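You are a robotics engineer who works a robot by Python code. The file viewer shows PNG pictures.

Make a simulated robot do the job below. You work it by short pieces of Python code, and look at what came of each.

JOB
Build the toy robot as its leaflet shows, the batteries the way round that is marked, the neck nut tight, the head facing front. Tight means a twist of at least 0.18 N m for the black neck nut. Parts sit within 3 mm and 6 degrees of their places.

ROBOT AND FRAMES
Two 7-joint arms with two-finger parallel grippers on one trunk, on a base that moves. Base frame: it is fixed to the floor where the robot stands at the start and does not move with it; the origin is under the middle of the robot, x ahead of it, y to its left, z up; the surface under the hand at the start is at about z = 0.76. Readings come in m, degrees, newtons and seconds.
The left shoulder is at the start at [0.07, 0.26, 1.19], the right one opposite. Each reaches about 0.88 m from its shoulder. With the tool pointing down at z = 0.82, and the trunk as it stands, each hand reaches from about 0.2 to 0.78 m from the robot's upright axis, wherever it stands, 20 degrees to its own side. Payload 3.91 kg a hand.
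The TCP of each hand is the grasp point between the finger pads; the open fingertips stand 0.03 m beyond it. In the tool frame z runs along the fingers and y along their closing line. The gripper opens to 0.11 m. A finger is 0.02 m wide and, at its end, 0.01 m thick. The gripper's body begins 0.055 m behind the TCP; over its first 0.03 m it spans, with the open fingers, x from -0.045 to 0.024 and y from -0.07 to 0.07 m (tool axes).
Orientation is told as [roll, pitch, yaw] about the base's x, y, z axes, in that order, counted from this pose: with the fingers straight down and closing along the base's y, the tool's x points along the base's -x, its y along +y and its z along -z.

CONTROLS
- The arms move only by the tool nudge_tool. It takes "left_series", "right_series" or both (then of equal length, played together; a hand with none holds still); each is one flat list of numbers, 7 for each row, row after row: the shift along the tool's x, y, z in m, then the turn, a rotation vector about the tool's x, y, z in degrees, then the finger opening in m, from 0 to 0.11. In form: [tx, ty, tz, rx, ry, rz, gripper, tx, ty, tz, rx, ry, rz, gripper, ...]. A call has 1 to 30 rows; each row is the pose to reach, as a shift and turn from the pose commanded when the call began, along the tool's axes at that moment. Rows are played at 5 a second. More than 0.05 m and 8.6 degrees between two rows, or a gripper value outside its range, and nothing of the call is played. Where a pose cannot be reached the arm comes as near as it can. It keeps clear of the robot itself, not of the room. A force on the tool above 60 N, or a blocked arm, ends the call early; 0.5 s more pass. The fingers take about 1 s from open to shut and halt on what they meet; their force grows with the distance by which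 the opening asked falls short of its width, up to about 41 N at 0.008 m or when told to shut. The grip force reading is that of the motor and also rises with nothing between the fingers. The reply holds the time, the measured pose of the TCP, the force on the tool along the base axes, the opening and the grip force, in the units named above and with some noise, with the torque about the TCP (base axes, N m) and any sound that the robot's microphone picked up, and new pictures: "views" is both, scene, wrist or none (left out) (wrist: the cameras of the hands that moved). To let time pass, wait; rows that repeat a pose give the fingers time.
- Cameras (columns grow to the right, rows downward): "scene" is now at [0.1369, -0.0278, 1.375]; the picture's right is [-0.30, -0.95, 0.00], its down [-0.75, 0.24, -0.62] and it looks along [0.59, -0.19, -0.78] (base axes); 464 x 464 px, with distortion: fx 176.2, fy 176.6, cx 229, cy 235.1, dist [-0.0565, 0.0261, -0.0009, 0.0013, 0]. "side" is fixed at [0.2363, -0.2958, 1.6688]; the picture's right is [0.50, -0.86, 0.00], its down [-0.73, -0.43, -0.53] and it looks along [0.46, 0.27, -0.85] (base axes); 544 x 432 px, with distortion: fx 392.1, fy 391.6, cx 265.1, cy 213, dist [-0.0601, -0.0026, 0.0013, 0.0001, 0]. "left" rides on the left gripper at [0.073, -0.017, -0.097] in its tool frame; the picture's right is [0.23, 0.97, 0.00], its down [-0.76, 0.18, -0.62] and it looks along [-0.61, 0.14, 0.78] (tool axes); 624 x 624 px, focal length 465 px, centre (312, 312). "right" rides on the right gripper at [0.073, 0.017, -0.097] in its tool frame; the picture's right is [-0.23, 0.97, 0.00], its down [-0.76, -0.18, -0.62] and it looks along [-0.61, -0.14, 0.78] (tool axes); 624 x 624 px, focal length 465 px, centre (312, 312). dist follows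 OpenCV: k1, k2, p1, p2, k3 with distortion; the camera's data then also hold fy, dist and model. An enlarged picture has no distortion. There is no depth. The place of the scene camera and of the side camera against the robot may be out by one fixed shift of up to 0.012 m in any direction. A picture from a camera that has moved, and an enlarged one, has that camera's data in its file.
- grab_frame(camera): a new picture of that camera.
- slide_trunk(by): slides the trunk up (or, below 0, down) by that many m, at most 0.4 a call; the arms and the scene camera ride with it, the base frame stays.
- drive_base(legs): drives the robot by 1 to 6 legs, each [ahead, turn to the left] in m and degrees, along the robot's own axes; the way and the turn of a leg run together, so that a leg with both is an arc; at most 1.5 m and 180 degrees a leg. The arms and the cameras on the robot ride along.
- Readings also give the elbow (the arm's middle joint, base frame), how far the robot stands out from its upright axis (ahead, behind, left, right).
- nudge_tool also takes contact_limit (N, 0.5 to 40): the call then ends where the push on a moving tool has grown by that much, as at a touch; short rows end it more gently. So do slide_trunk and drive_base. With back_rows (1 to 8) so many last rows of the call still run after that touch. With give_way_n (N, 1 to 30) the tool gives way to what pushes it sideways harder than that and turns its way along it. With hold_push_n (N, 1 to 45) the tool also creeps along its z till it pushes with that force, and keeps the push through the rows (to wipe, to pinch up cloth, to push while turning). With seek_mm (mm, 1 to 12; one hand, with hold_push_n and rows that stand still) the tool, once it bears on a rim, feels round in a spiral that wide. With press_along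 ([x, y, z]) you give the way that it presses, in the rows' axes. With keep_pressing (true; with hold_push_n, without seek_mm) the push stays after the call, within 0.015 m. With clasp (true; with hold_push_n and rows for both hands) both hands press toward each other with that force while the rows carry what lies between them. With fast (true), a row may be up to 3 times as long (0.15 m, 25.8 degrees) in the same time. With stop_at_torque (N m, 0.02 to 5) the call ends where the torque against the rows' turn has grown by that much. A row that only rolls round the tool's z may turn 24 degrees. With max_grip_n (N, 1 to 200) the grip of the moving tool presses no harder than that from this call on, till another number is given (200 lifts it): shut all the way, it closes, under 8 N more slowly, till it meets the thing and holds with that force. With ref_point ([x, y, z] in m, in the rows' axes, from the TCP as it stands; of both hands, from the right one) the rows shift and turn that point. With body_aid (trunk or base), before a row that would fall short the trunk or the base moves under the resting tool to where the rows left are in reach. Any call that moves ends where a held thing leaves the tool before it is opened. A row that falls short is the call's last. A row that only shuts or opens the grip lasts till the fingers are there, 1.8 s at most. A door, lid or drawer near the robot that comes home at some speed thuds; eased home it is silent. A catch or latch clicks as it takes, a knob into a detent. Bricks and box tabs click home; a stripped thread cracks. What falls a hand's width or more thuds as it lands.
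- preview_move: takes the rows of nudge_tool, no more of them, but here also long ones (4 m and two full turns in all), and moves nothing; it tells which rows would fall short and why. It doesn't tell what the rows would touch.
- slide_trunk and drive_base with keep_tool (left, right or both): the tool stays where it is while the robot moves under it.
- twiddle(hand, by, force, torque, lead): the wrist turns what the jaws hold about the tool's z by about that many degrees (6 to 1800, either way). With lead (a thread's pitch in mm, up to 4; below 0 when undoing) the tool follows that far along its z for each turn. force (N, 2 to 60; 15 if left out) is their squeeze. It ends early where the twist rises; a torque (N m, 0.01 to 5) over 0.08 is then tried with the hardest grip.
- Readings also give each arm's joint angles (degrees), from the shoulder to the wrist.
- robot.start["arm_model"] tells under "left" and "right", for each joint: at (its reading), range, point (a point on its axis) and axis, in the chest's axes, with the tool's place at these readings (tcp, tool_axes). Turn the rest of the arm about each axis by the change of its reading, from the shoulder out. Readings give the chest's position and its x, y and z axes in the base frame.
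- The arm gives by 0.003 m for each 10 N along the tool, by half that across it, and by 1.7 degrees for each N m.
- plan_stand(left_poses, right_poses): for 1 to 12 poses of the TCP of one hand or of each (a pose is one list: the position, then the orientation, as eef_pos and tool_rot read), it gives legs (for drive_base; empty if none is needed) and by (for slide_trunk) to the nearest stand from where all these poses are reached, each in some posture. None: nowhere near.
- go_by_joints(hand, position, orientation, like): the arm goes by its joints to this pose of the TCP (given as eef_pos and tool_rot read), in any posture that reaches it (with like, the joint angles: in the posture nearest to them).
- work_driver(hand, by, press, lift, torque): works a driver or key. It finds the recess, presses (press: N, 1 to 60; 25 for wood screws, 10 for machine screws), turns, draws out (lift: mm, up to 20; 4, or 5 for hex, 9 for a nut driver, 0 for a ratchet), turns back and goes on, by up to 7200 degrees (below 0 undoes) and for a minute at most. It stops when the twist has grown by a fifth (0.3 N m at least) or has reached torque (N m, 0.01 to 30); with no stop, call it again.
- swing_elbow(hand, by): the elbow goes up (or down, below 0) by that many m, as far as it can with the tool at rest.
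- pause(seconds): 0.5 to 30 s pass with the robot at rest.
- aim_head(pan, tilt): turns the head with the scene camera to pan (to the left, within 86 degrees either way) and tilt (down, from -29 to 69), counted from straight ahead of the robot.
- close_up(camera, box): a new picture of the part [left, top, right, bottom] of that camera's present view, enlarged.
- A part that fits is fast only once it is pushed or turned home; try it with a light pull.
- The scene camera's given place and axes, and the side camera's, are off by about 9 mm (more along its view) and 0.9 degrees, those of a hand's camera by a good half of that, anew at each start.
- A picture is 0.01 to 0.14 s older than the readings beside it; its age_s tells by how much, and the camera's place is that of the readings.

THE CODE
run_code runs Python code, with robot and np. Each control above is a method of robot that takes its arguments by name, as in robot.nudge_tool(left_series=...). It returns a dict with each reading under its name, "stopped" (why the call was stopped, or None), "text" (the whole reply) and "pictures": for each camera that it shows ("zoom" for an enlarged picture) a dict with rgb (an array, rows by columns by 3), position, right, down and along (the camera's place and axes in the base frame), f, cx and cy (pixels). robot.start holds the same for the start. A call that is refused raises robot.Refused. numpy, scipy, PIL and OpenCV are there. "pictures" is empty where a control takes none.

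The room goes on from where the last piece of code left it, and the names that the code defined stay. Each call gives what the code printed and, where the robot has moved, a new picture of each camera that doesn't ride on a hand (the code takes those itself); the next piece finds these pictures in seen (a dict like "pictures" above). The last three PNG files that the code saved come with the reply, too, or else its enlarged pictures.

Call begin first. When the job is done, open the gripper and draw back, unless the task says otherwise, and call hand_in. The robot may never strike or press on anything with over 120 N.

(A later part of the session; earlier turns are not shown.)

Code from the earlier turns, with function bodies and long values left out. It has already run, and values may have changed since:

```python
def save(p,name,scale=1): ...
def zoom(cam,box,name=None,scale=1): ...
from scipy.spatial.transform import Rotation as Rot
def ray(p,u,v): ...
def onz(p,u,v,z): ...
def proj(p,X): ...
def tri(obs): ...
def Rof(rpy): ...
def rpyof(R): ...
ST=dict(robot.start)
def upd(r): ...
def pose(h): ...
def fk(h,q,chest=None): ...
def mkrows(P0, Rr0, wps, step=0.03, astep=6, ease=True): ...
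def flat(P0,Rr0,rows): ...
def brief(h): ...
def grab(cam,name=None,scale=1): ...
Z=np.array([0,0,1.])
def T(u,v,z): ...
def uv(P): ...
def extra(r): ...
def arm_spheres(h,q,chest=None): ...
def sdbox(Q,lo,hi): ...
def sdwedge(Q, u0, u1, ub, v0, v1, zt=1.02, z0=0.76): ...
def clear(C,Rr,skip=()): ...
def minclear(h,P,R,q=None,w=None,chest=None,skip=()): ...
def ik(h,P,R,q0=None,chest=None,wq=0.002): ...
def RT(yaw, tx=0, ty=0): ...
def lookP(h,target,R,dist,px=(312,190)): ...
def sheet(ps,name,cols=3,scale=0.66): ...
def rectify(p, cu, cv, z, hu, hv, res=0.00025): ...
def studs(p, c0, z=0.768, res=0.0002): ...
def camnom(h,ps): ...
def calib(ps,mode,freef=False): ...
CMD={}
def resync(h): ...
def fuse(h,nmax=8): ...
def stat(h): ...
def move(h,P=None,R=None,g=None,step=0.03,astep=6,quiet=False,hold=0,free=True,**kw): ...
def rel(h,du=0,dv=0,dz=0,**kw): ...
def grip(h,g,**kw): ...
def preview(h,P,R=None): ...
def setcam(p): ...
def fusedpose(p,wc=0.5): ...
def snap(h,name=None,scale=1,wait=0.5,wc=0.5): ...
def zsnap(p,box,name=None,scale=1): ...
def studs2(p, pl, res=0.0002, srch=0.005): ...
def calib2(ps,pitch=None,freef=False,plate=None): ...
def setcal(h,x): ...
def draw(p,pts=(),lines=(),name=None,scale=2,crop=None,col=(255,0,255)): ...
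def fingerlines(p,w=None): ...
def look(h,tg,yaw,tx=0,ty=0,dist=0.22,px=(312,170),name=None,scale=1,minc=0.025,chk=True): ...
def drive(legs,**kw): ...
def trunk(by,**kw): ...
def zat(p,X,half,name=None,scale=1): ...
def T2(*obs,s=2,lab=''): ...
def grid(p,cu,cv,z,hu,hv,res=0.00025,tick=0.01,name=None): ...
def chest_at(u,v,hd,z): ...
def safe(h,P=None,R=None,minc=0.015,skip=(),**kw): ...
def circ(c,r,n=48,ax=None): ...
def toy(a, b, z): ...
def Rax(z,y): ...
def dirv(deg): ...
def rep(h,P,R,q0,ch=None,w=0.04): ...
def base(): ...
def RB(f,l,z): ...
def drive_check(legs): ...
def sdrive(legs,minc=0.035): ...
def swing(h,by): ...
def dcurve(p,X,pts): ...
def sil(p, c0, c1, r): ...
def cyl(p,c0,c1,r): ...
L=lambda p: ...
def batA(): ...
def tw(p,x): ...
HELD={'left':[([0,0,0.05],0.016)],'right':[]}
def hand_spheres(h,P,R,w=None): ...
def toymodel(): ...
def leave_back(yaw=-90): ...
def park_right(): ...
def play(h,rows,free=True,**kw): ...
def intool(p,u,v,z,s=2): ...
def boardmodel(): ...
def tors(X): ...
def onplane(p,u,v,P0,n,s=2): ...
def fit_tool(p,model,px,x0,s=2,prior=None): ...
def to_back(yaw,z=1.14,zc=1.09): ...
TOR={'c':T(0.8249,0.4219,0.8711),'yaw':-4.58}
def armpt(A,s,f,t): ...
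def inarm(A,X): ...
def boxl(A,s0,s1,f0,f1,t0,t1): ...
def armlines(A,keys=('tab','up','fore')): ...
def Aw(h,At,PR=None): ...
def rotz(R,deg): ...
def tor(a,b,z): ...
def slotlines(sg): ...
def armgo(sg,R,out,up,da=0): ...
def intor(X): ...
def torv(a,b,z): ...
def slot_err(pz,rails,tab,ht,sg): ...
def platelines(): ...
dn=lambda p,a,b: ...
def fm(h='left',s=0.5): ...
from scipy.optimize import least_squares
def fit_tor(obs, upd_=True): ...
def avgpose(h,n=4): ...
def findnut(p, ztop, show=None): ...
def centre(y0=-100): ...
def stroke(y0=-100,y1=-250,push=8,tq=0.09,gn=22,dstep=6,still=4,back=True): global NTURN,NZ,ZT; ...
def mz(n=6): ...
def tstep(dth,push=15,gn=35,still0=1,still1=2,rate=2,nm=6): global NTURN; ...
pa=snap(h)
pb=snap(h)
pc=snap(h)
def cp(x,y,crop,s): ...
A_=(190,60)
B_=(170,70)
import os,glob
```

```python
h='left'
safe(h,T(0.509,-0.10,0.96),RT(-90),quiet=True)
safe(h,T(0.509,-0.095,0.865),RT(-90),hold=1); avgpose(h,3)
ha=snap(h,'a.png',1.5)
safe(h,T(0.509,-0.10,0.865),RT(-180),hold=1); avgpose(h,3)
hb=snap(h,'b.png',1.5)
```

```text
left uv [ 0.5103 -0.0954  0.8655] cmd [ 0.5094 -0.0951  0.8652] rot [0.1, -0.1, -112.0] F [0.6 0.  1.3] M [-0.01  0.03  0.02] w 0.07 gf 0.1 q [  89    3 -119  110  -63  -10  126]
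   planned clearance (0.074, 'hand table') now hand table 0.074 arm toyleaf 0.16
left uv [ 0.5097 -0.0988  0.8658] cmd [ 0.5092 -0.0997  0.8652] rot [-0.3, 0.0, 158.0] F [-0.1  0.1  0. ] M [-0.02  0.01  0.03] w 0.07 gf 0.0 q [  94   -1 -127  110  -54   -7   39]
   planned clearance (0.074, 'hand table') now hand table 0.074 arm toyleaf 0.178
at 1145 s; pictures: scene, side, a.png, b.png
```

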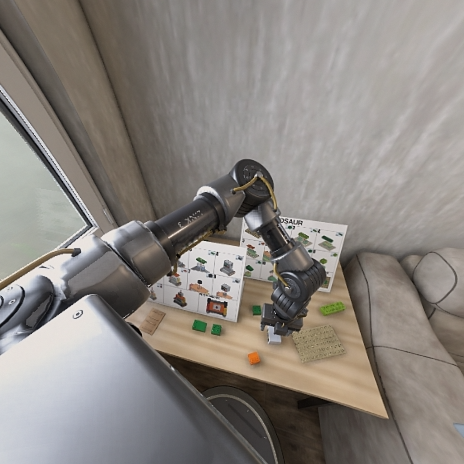

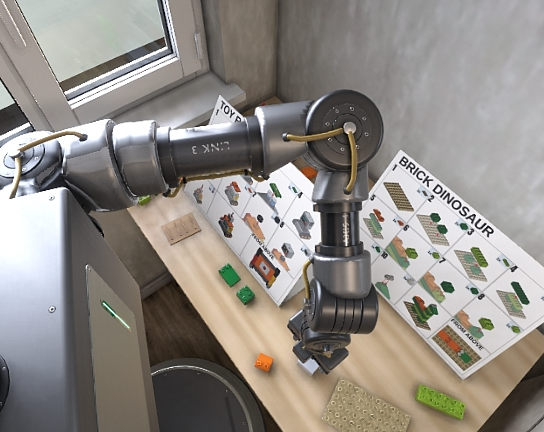

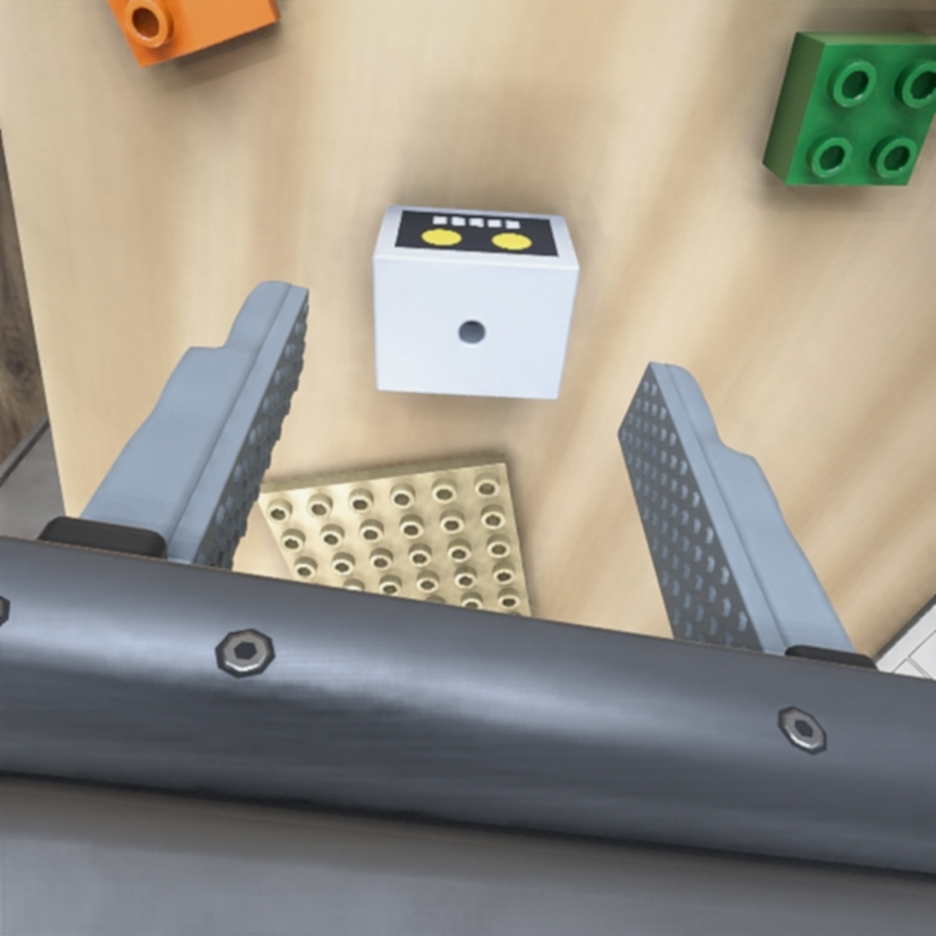

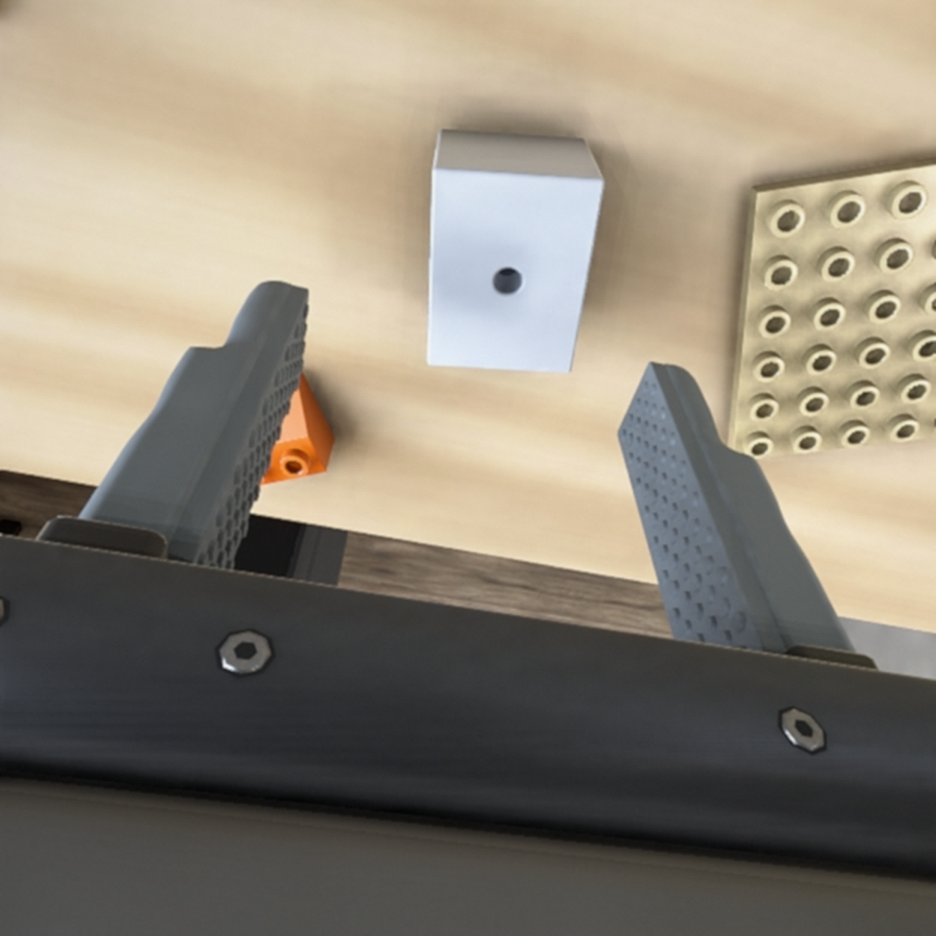

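```python
prs={'-u+v':((373,256),(427,364)),'+u+v':((579,268),(433,168)),'+u-v':((558,399),(604,179)),'-u-v':((377,390),(572,373)),'hole':((471.5,331.5),(507.5,281))}
HP={k:T2((ha,*a_,1.5),(hb,*b_,1.5),lab=k) for k,(a_,b_) in prs.items()}
print(HP)
def boxl(c,yaw,L,W,H):
    # c top centre, yaw = direction of the face
    f=dirv(yaw); s=dirv(yaw+90)
    top=[c+f*W/2*a+s*L/2*b for a,b in[(1,1),(1,-1),(-1,-1),(-1,1),(1,1)]]
    return [top,[x-Z*H for x in top]]+[[x,x-Z*H] for x in top[:4]]+[circ(c,0.0035)]
obs=[(ha,(373,256),(1,1,0)),(ha,(579,268),(1,-1,0)),(ha,(558,399),(-1,-1,0)),(ha,(377,390),(-1,1,0)),(ha,(471.5,331.5),(0,0,0)),
(hb,(427,364),(1,1,0)),(hb,(433,168),(1,-1,0)),(hb,(604,179),(-1,-1,0)),(hb,(572,373),(-1,1,0)),(hb,(507.5,281),(0,0,0)),
(ha,(386,206),(1,1,1)),(ha,(564,215),(1,-1,1)),(hb,(440,129),(1,-1,1)),(hb,(584,138),(-1,-1,1))]
def resh(x):
    c=T(*x[:3]); out=[]
    for p_,px,(a,b,z) in obs:
        out+=list(proj(p_,c+dirv(x[3])*x[5]/2*a+dirv(x[3]+90)*x[4]/2*b-Z*x[6]*z)[0]-np.array(px)/1.5)
    return out
s=least_squares(resh,[0.51,-0.1,0.797,90,0.052,0.04,0.036],x_scale=[.001,.001,.001,1,.001,.001,.001]); print(np.round(s.x,4),np.round(s.fun,1))
HD=dict(c=T(*s.x[:3]),yaw=s.x[3],L=s.x[4],W=s.x[5],H=s.x[6])
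draw(ha,lines=boxl(**HD),name='a.png',scale=4,crop=(220,110,420,290)); draw(hb,lines=boxl(**HD),name='b.png',scale=4,crop=(240,70,440,270))
```

```text
-u+v [ 0.4844 -0.0918  0.7989] [0.7 0.7]
+u+v [ 0.5349 -0.0833  0.7983] [0.7 0.7]
+u-v [ 0.5417 -0.1221  0.7979] [0.5 0.5]
-u-v [ 0.4908 -0.1312  0.798 ] [0.2 0.2]
hole [ 0.5126 -0.1068  0.7983] [0.4 0.4]
{'-u+v': array([ 0.4147, -0.2666,  0.7989]), '+u+v': array([ 0.4647, -0.2776,  0.7983]), '+u-v': array([ 0.4565, -0.3161,  0.7979]), '-u-v': array([ 0.4059, -0.3055,  0.798 ]), 'hole': array([ 0.4353, -0.2911,  0.7983])}
[  0.5129  -0.107    0.7982 100.1198   0.0517   0.0392   0.037 ] [ 0.2 -1.1  1.6 -1.8  1.4 -1.   0.5 -0.6  1.2 -0.3  2.1  1.5  1.1  1.5  0.3  0.9 -0.3  0.4  1.4  0.4  0.8 -1.   1.1 -0.5  0.7  0.8  0.7  0.6]
at 1145 s; pictures: a.png, b.png
```

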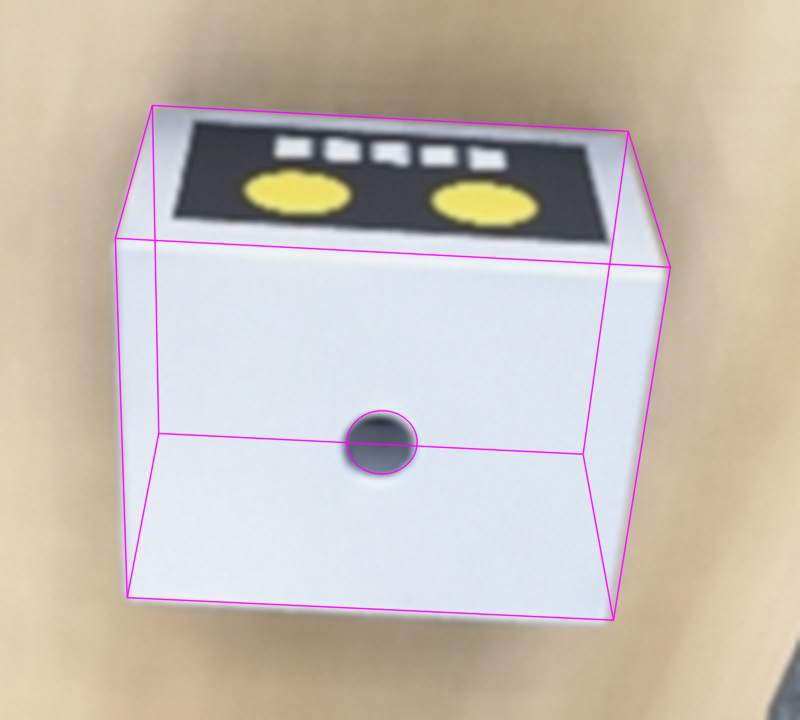

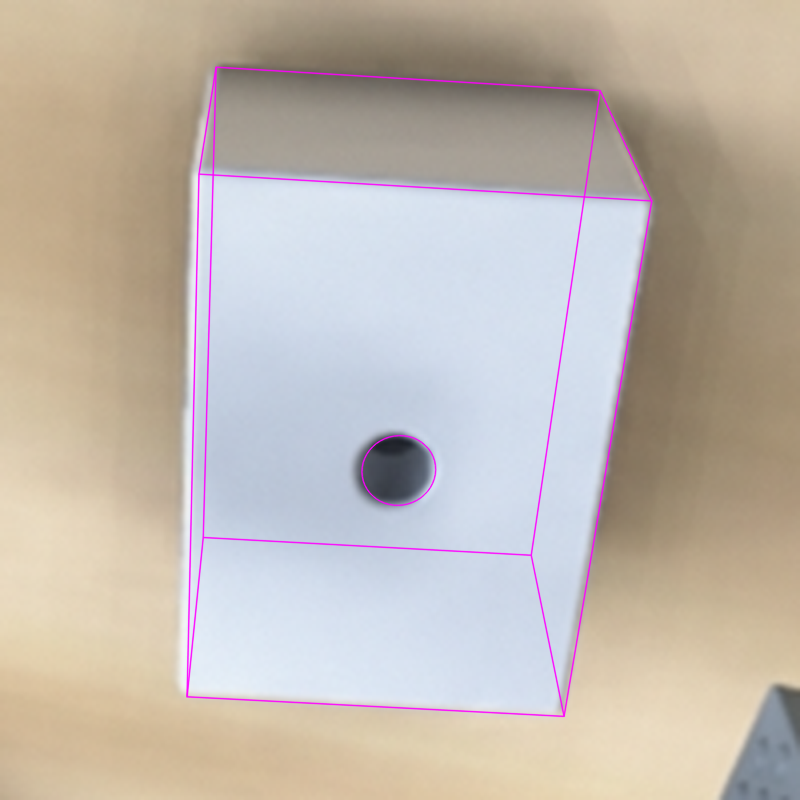

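```python
h='left'
Rg=RT(HD['yaw']-270)
safe(h,HD['c']+Z*0.045,Rg,g=0.066,hold=1); avgpose(h,3)
safe(h,HD['c']+Z*0.005,Rg,minc=0.005,step=0.005,contact_limit=5); avgpose(h,3)
p=snap(h); draw(p,lines=boxl(**HD),name='a.png',scale=2.2,crop=(100,40,540,440)); print(stat(h))
```

```text
left uv [ 0.5119 -0.1079  0.8428] cmd [ 0.5126 -0.1073  0.8431] rot [0.1, 0.0, 168.1] F [ 0.1  0.  -0.7] M [-0.01 -0.    0.02] w 0.0659 gf 0.0 q [  91   -2 -127  105  -54   -8   46]
   planned clearance (0.052, 'hand table') now hand table 0.052 arm toyleaf 0.165
left uv [ 0.5131 -0.1079  0.8032] cmd [ 0.5129 -0.1073  0.8032] rot [0.0, 0.0, 168.0] F [-0.4 -0.7  0.4] M [-0.02 -0.03  0.04] w 0.0659 gf 0.0 q [  84   -1 -127  100  -54  -12   40]
   planned clearance (0.012, 'hand table') now hand table 0.012 arm toyleaf 0.132
left uv [ 0.513  -0.108   0.8034] cmd [ 0.513  -0.108   0.8034] rot [0.1, 0.0, 168.0] F [ 0.1 -0.1  0.8] M [-0.    0.01  0.01] w 0.0659 gf 0.0 q [  84   -1 -127  100  -54  -12   40]
at 1152 s; pictures: scene, side, a.png
```

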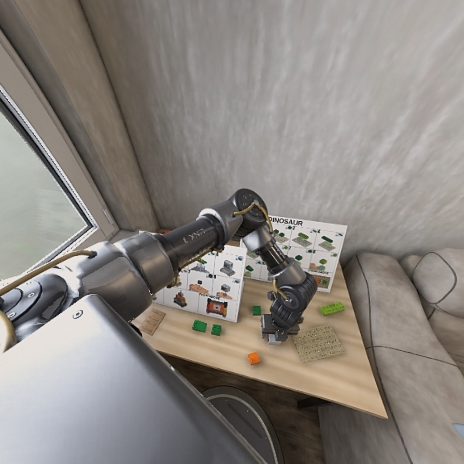

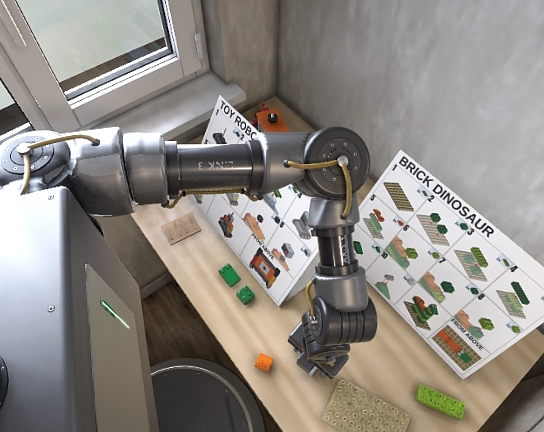

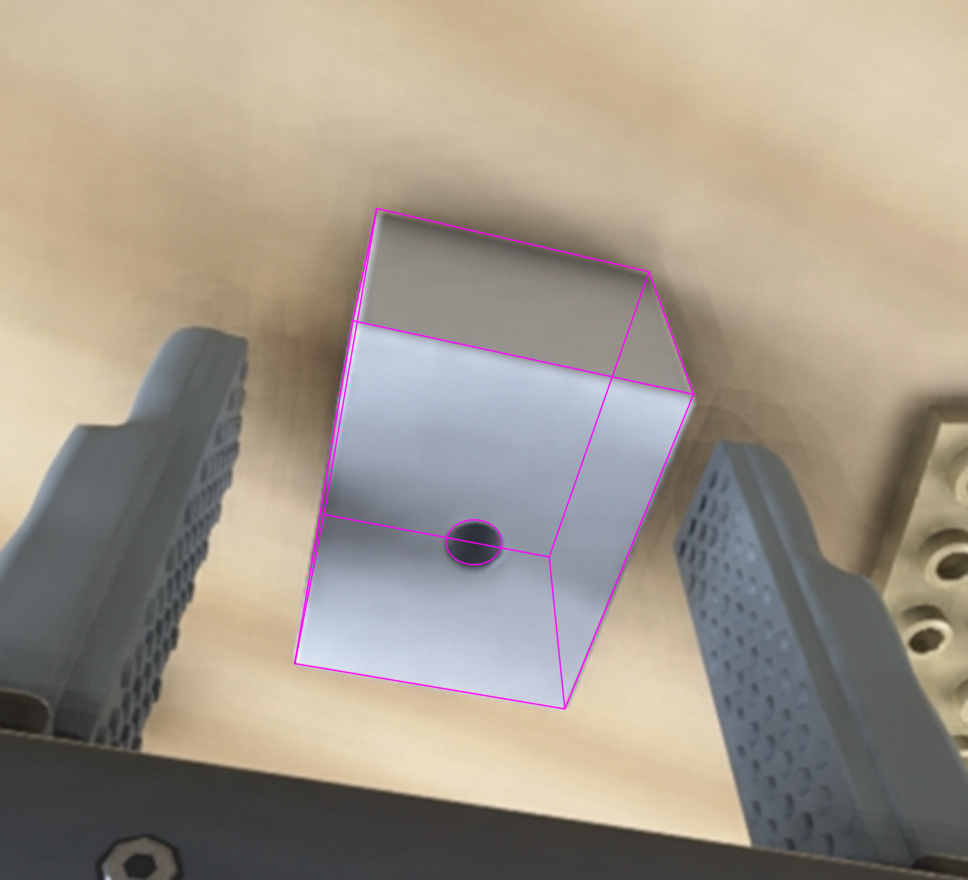

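```python
h='left'
grip(h,0.0,max_grip_n=22)
rel(h,dz=0.02,step=0.005,quiet=True)
HELD['left']=[(np.array([0.015,0,0.025]),0.028),(np.array([-0.015,0,0.025]),0.028)]
rel(h,dz=0.08,hold=1)
ph=snap(h)
def headtool(off,yaw=0):
    # top centre offset in the tool frame
    Rz=Rot.from_euler('z',yaw,degrees=True).as_matrix()
    top=[off+Rz@np.array([a*HD['L']/2,b*HD['W']/2,0]) for a,b in[(1,1),(1,-1),(-1,-1),(-1,1),(1,1)]]
    dz=np.array([0,0,HD['H']])
    hole=[off+0.0035*np.array([np.cos(t),np.sin(t),0]) for t in np.linspace(0,6.284,30)]
    return [top,[x+dz for x in top]]+[[x,x+dz] for x in top[:4]]+[hole]
draw(ph,lines=[[tw(ph,x) for x in L] for L in headtool(np.array([0,0,0.005]))],name='a.png',scale=3.5,crop=(190,100,470,400))
```

```text
left uv [ 0.5132 -0.1077  0.8036] cmd [ 0.513  -0.108   0.8034] rot [0.0, 0.0, 168.0] F [ 0.9 -0.1 -0.2] M [-0.01 -0.    0.  ] w 0.0394 gf 20.8 q [  84   -1 -127  100  -54  -12   40]
left uv [ 0.5141 -0.1068  0.9043] cmd [ 0.5137 -0.1075  0.9032] rot [0.0, 0.0, 168.0] F [-0.4  0.  -0.3] M [ 0.   -0.03 -0.02] w 0.0394 gf 20.2 q [  96    1 -119  111  -60   -5   49]
at 1157 s; pictures: scene, side, a.png
```

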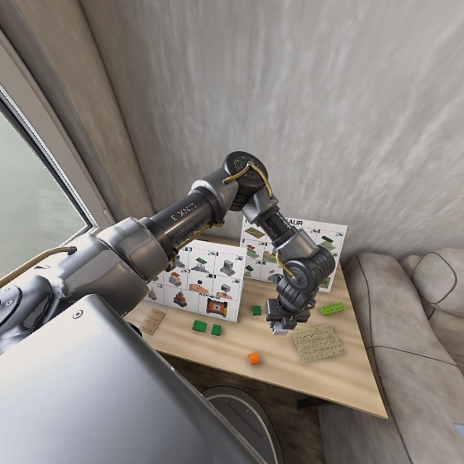

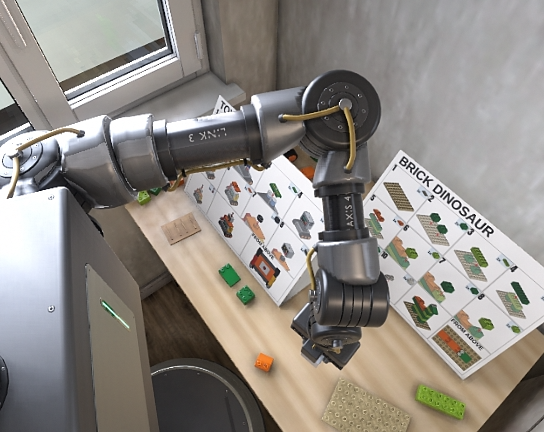

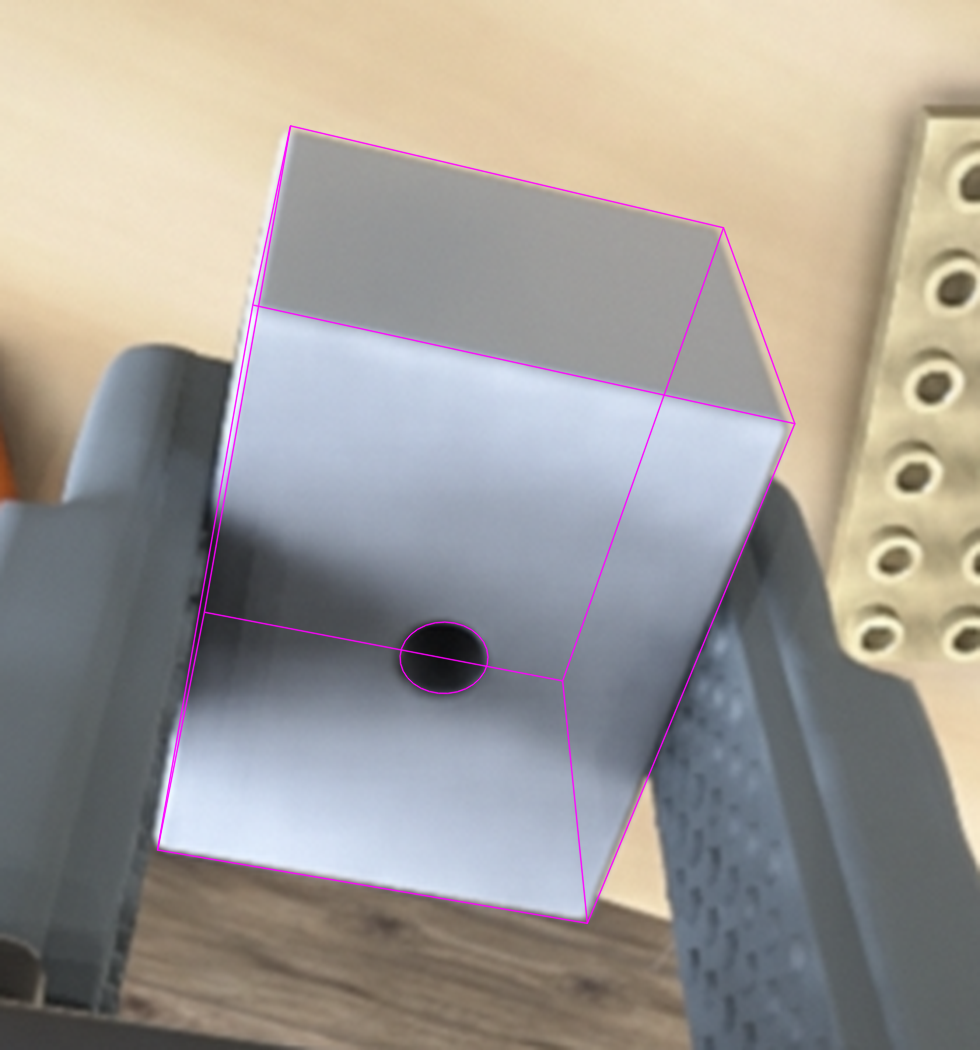

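```python
h='left'
safe(h,RB(0.43,0.05,1.0),RT(-150),step=0.02,quiet=True)
safe(h,RB(0.43,0.13,1.08),RT(-122),step=0.02,quiet=True)
sdrive([[0,21.6]])
print(base(),stat(h))
to_back(-108.7,z=1.15,zc=1.10)
print(base(),stat(h),minclear(h,*CMD[h],ST['left_joint angles']))
```

```text
{'lefthand': (0.107, 'toyleaf'), 'leftarm': (0.239, 'toyleaf'), 'righthand': (0.255, 'table'), 'rightarm': (0.396, 'toyleaf')} -> 0.118 -0.003 -0.2
None  base uv [0.1224 0.003 ] head -0.10000000000000142
(np.float64(0.12240081390957964), np.float64(0.0029682914736349764), -0.10000000000000142) left uv [0.5496 0.1225 1.08  ] cmd [0.5496 0.1225 1.08  ] rot [0.1, 0.3, -122.0] F [ 0.6 -0.1 -0.4] M [-0.04 -0.04  0.  ] w 0.0394 gf 19.9 q [ 115   18 -107  123  -70   16   94]
None  [0.1149, -0.0452, 1.3247] [-0.836, 0.104]
{'lefthand': (0.084, 'toyleaf'), 'leftarm': (0.205, 'wall'), 'righthand': (0.221, 'dinoleaf'), 'rightarm': (0.278, 'back')} -> 0.278 0.002 -0.2
None  base uv [0.2782 0.0021] head -0.1999999999999993
(np.float64(0.278091999297419), np.float64(0.0020223567351724814), -0.1999999999999993) left uv [0.8259 0.4006 1.1487] cmd [0.8259 0.4003 1.1494] rot [-0.3, -0.1, -130.7] F [-0.5  0.2 -1.5] M [ 0.02 -0.05 -0.02] w 0.0394 gf 20.2 q [ 122   43 -129   92  -73   22   26] hand back 0.082 arm back 0.108
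at 1171 s; pictures: scene, side
```

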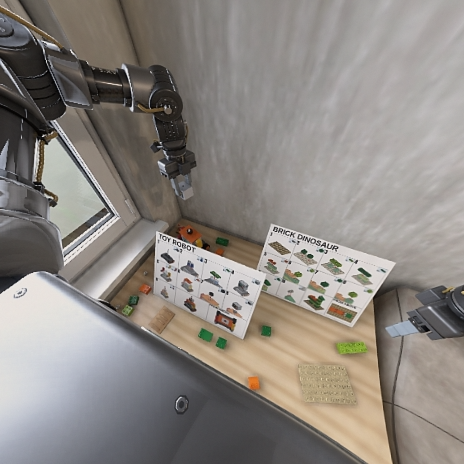

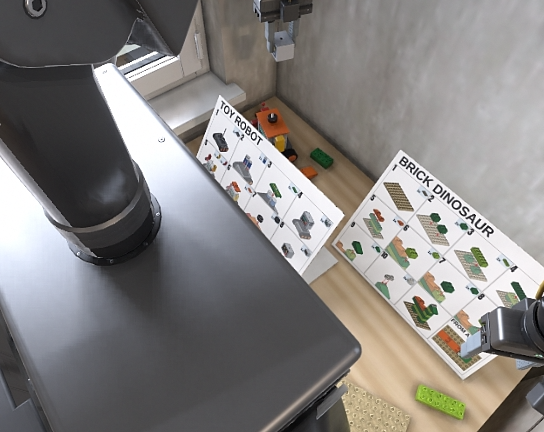

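```python
h='left'
Rt=RT(TOR['yaw']-90)
safe(h,tor(0,-38,130),Rt,step=0.02,quiet=True)
safe(h,tor(0,-38,91),Rt,step=0.01,hold=1); avgpose(h,5)
p=snap(h)
draw(p,lines=platelines()+[circ(tor(0,0,24),0.0135)]+[[tw(p,x) for x in L] for L in headtool(np.array([0,-0.0002,0.005]))],name='a.png',scale=2.6,crop=(170,0,520,400))
z1=zat(p,tor(0,0,30),52,'b.png',1.3)
draw(z1,lines=[circ(tor(0,0,36.6),0.002),circ(tor(0,0,24),0.0135)],name='b.png',scale=1.3)
zoom('side',[245,85,305,150],'s0.png',1.5)
```

```text
left uv [0.8123 0.3856 0.9624] cmd [0.8121 0.3858 0.9622] rot [0.2, 0.2, -130.5] F [ 0.1  0.5 -0.3] M [ 0.03 -0.01 -0.03] w 0.0394 gf 20.2 q [  98   44 -125   91  -60    5   29]
   planned clearance (0.02, 'hand toyleaf') now hand toyleaf 0.02 arm toyleaf 0.113
at 1177 s; pictures: scene, side, a.png, b.png, s0.png
```

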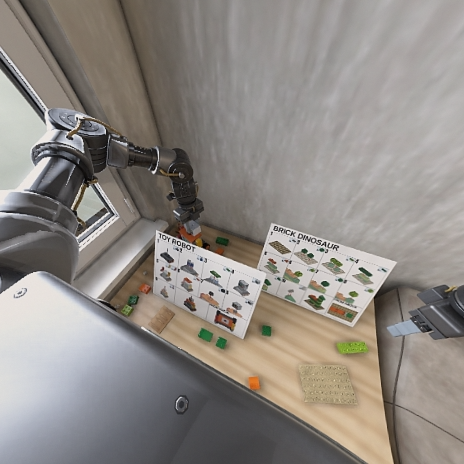

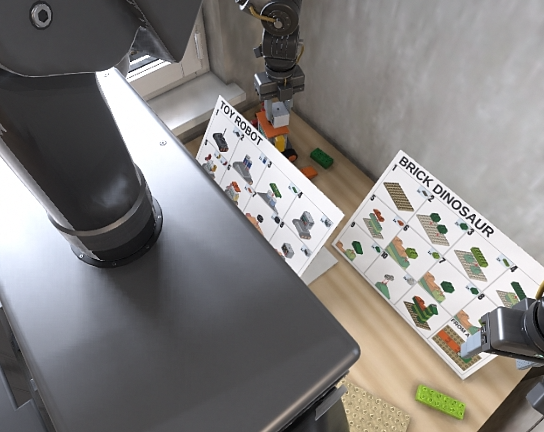

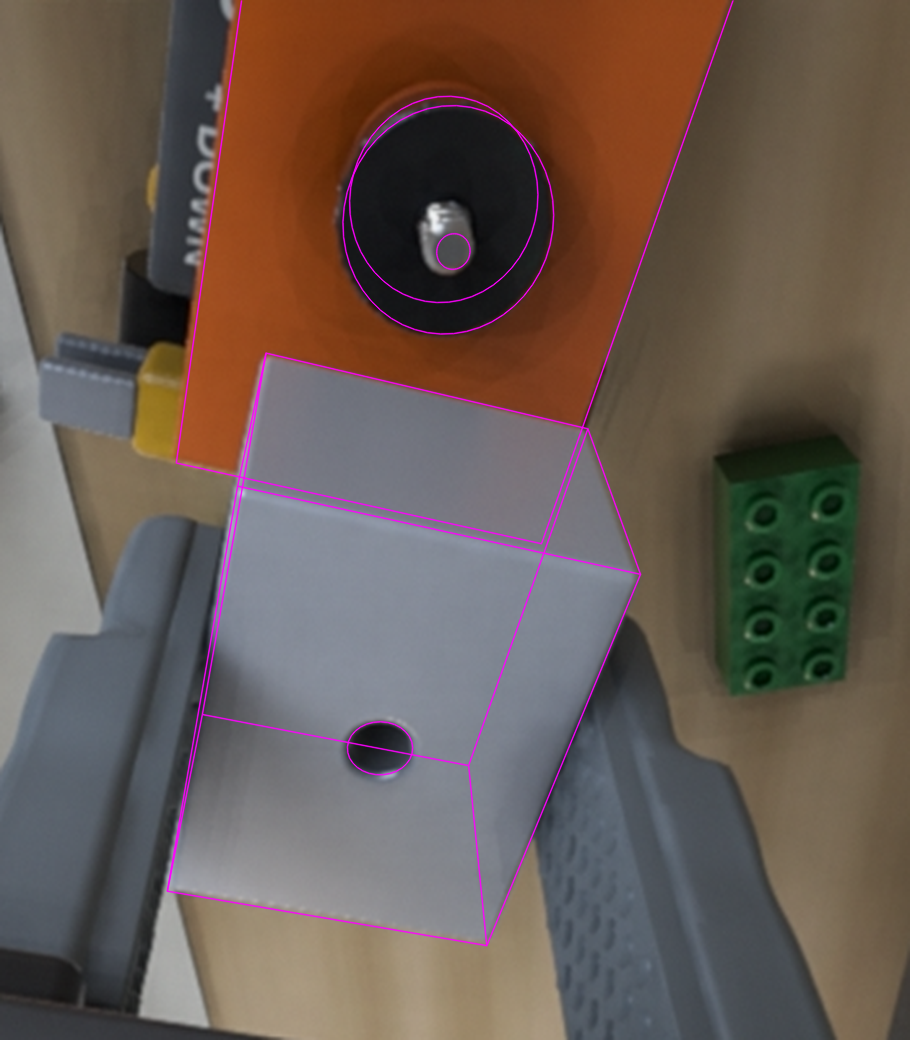

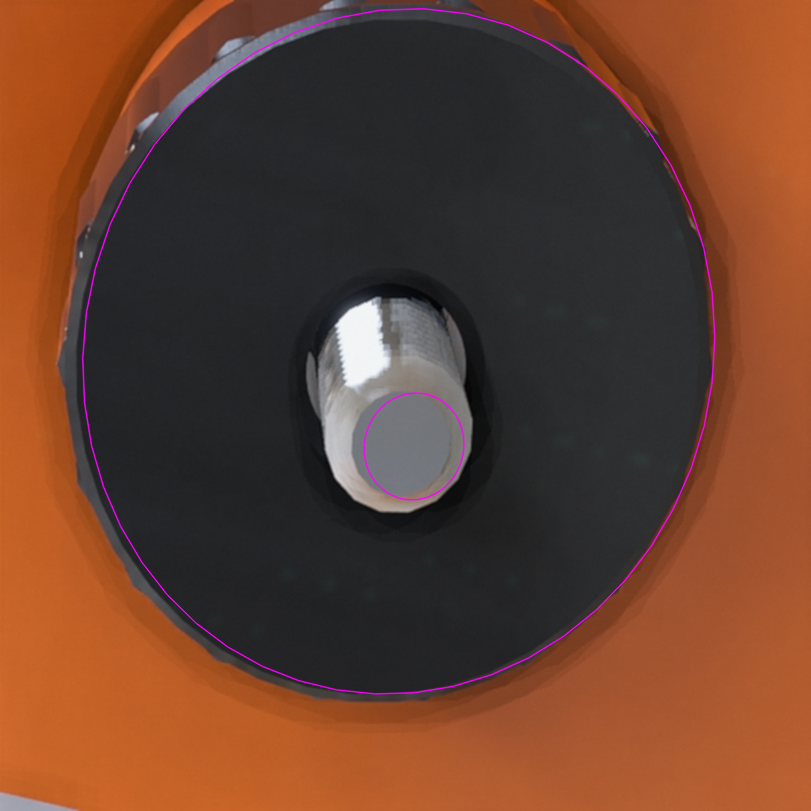

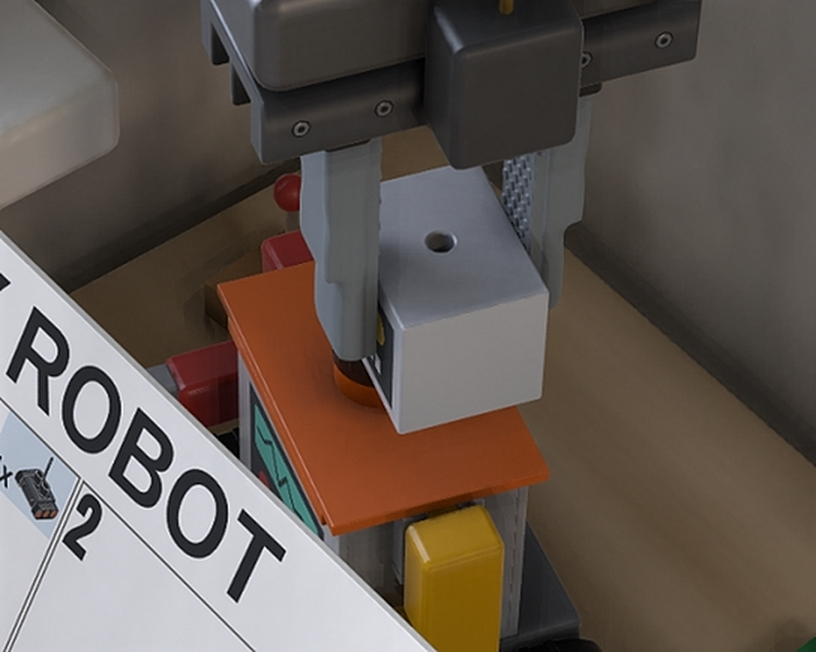

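```python
h='left'
tip=onz(z1,402/1.3,443/1.3,TOR['c'][2]+0.0366); print(intor(tip))
off=np.array([0,-0.0002,0.042])
d=tip+Z*0.004-(p['Pf']+p['Rf']@off); print(uv(d)*1000)
move(h,CMD[h][0]+d*[1,1,0],step=0.01,quiet=True)
move(h,CMD[h][0]+d*[0,0,1],step=0.002,hold=1,contact_limit=4)
print(intor(pose(h)[0]))
r=rel(h,dz=-0.010,step=0.001,contact_limit=3,free=False)
print(intor(pose(h)[0]),fm())
zoom('side',[245,85,305,150],'s0.png',1.5)
p=snap(h); draw(p,lines=platelines()[:1]+[[tw(p,x) for x in L] for L in headtool(np.array([0,-0.0002,0.005]))],name='a.png',scale=2.6,crop=(170,0,520,400))
```

```text
[-0.5081  0.031  36.6   ]
[11.8624 36.5406 -9.2095]
left uv [0.8244 0.4227 0.9534] cmd [0.8241 0.4222 0.9535] rot [0.2, 0.2, -130.5] F [ 0.2 -0.2 -0.2] M [ 0.01  0.   -0.02] w 0.0394 gf 20.9 q [  96   45 -126   84  -59    7   22]
[-0.1177  0.8054 82.3   ]
left uv [0.8248 0.4225 0.9423] cmd [0.8241 0.4222 0.9435] rot [0.2, 0.2, -130.5] F [ 0.6 -0.3  0.2] M [0.02 0.01 0.04] w 0.0394 gf 20.5 q [  95   44 -126   84  -58    7   22]
[ 0.3053  0.7736 71.2   ] (array([-0.1, -0.4, -0.1]), array([ 0.035, -0.007,  0.01 ]))
at 1183 s; pictures: scene, side, s0.png, a.png
```

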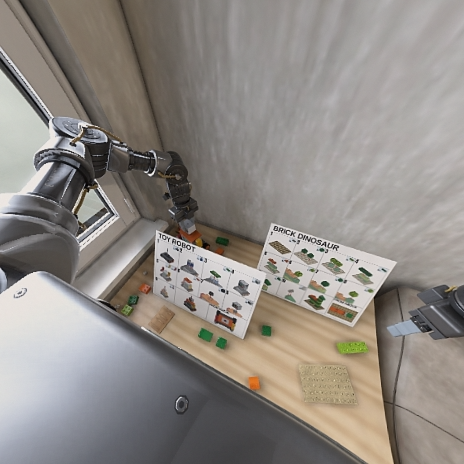

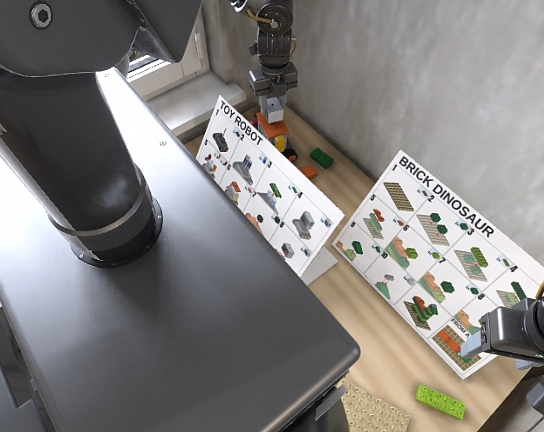

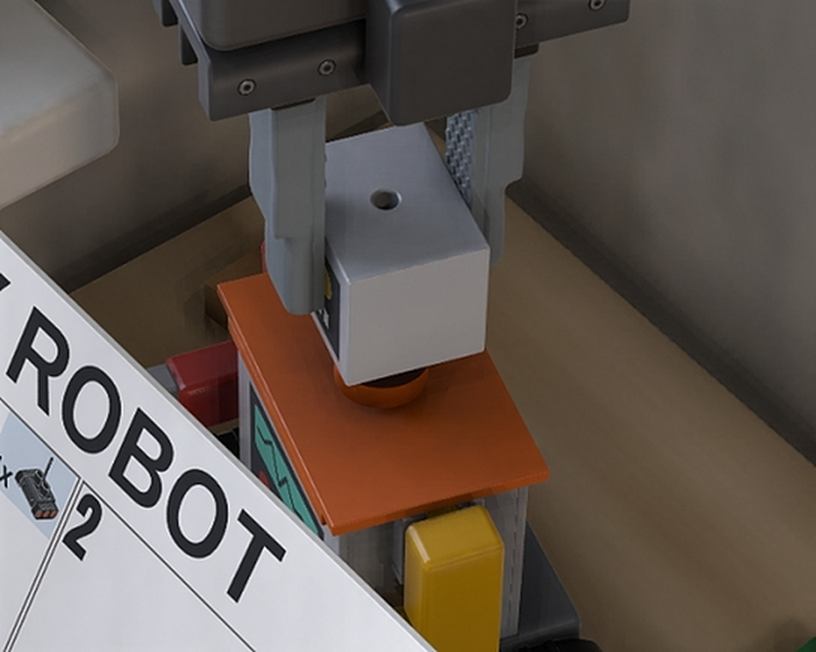

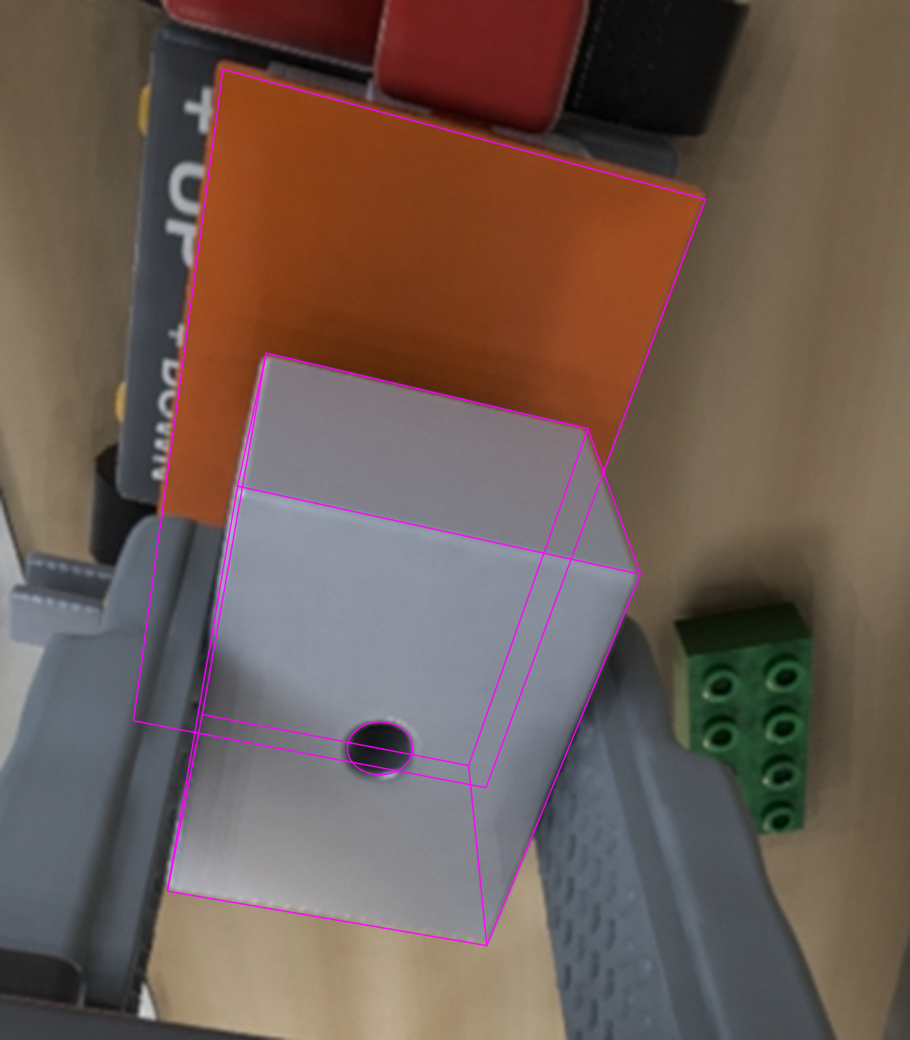

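```python
h='left'
r=rel(h,dz=-0.012,step=0.001,contact_limit=4,free=False)
print(intor(pose(h)[0]),fm(),r['stopped'])
zoom('side',[245,85,305,150],'s0.png',1.5)
p=snap(h); draw(p,lines=platelines()[:1]+[[tw(p,x) for x in L] for L in headtool(np.array([0,-0.0002,0.005]))],name='a.png',scale=2.6,crop=(170,0,520,400))
print(intor(p['Pf']))
```

```text
>> heard: snap | stopped in row 8 (left hand): the force on the tool changed by as much as was asked; the commanded pose now lies on the row's line, as far along as the tool got
left uv [0.8247 0.4217 0.9398] cmd [0.8241 0.4222 0.9398] rot [0.2, 0.1, -130.5] F [1.2 0.4 0.7] M [-0.06  0.05 -0.02] w 0.0394 gf 19.9 q [  94   44 -126   83  -58    7   21]
[ 0.4587 -0.0179 68.7   ] (array([0.3, 0.3, 0.9]), array([-0.039,  0.07 , -0.02 ])) stopped in row 8 (left hand): the force on the tool changed by as much as was asked; the commanded pose now lies on the row's line, as far along as the tool got
[-0.0828 -0.0537 68.5134]
at 1186 s; pictures: scene, side, s0.png, a.png
```

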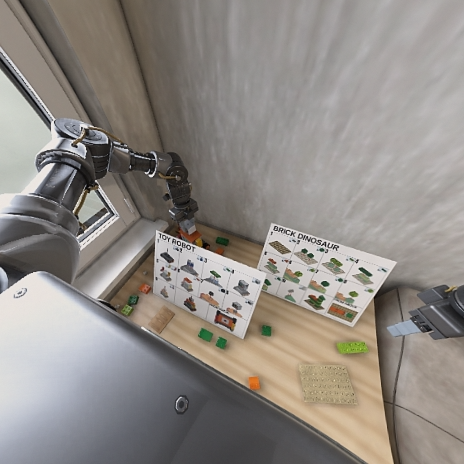

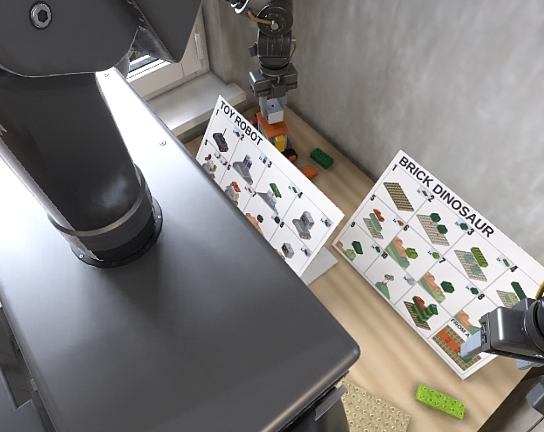

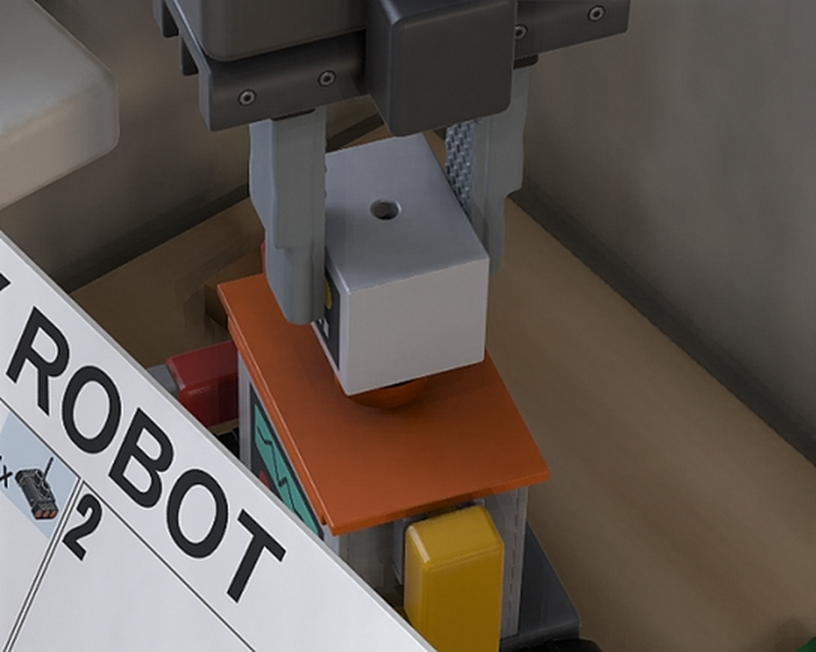

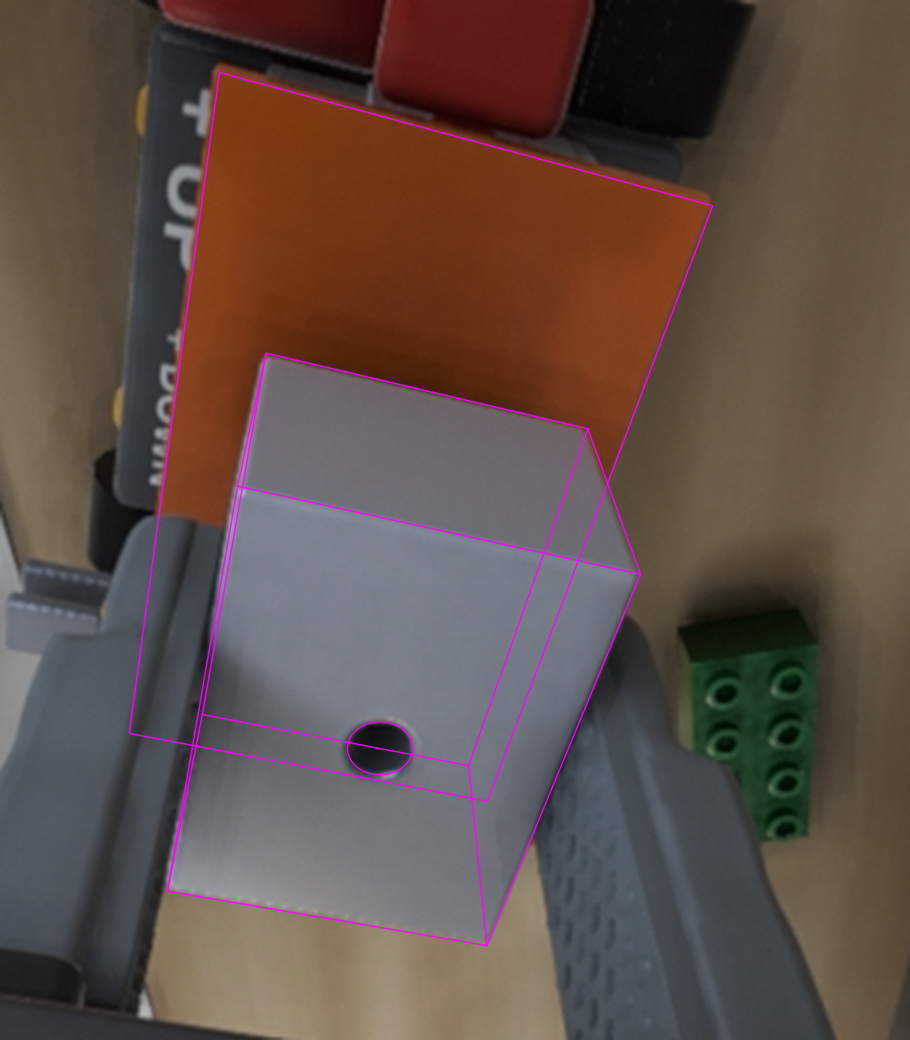

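```python
h='left'
avgpose(h,4); z0=CMD[h][0].copy(); print(intor(z0))
for i in range(4):
    rel(h,dz=-0.001,step=0.001,quiet=True,free=False)
    ms=[(upd(robot.pause(seconds=0.5)),pose(h)[0],ST['left_ft_force'][2])[1:] for k in range(3)]
    F=np.mean([m[1] for m in ms]); print('cmd',round(intor(CMD[h][0])[2],1),'meas',np.round(intor(np.mean([m[0] for m in ms],0)),1),'Fz',round(F,1))
    if F>9: break
move(h,z0,step=0.001,quiet=True,free=False); print(fm())
for i in range(2):
    rel(h,dz=0.0005,step=0.001,quiet=True,free=False)
    ms=[(upd(robot.pause(seconds=0.5)),pose(h)[0],ST['left_ft_force'][2])[1:] for k in range(3)]
    F=np.mean([m[1] for m in ms]); print('cmd',round(intor(CMD[h][0])[2],1),'meas',np.round(intor(np.mean([m[0] for m in ms],0)),1),'Fz',round(F,1))
    if F<-1.8: break
move(h,z0,step=0.001,quiet=True,free=False); print(fm())
zoom('side',[245,85,305,150],'s0.png',1.5)
```

```text
[ 0.4587 -0.0179 68.7   ]
cmd 67.7 meas [ 0.5 -0.  68.7] Fz 2.4
cmd 66.7 meas [ 0.5 -0.  68.7] Fz 4.9
cmd 65.7 meas [ 0.5 -0.1 68.7] Fz 6.7
cmd 64.7 meas [ 0.5 -0.1 68.7] Fz 9.4
(array([0.3, 0.7, 2. ]), array([-0.054,  0.054,  0.04 ]))
cmd 69.2 meas [ 0.5 -0.1 68.7] Fz 0.5
cmd 69.7 meas [ 0.5 -0.1 68.7] Fz 0.7
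(array([ 0.1, -0.2,  0.3]), array([-0.052,  0.076, -0.02 ]))
at 1201 s; pictures: scene, side, s0.png
```

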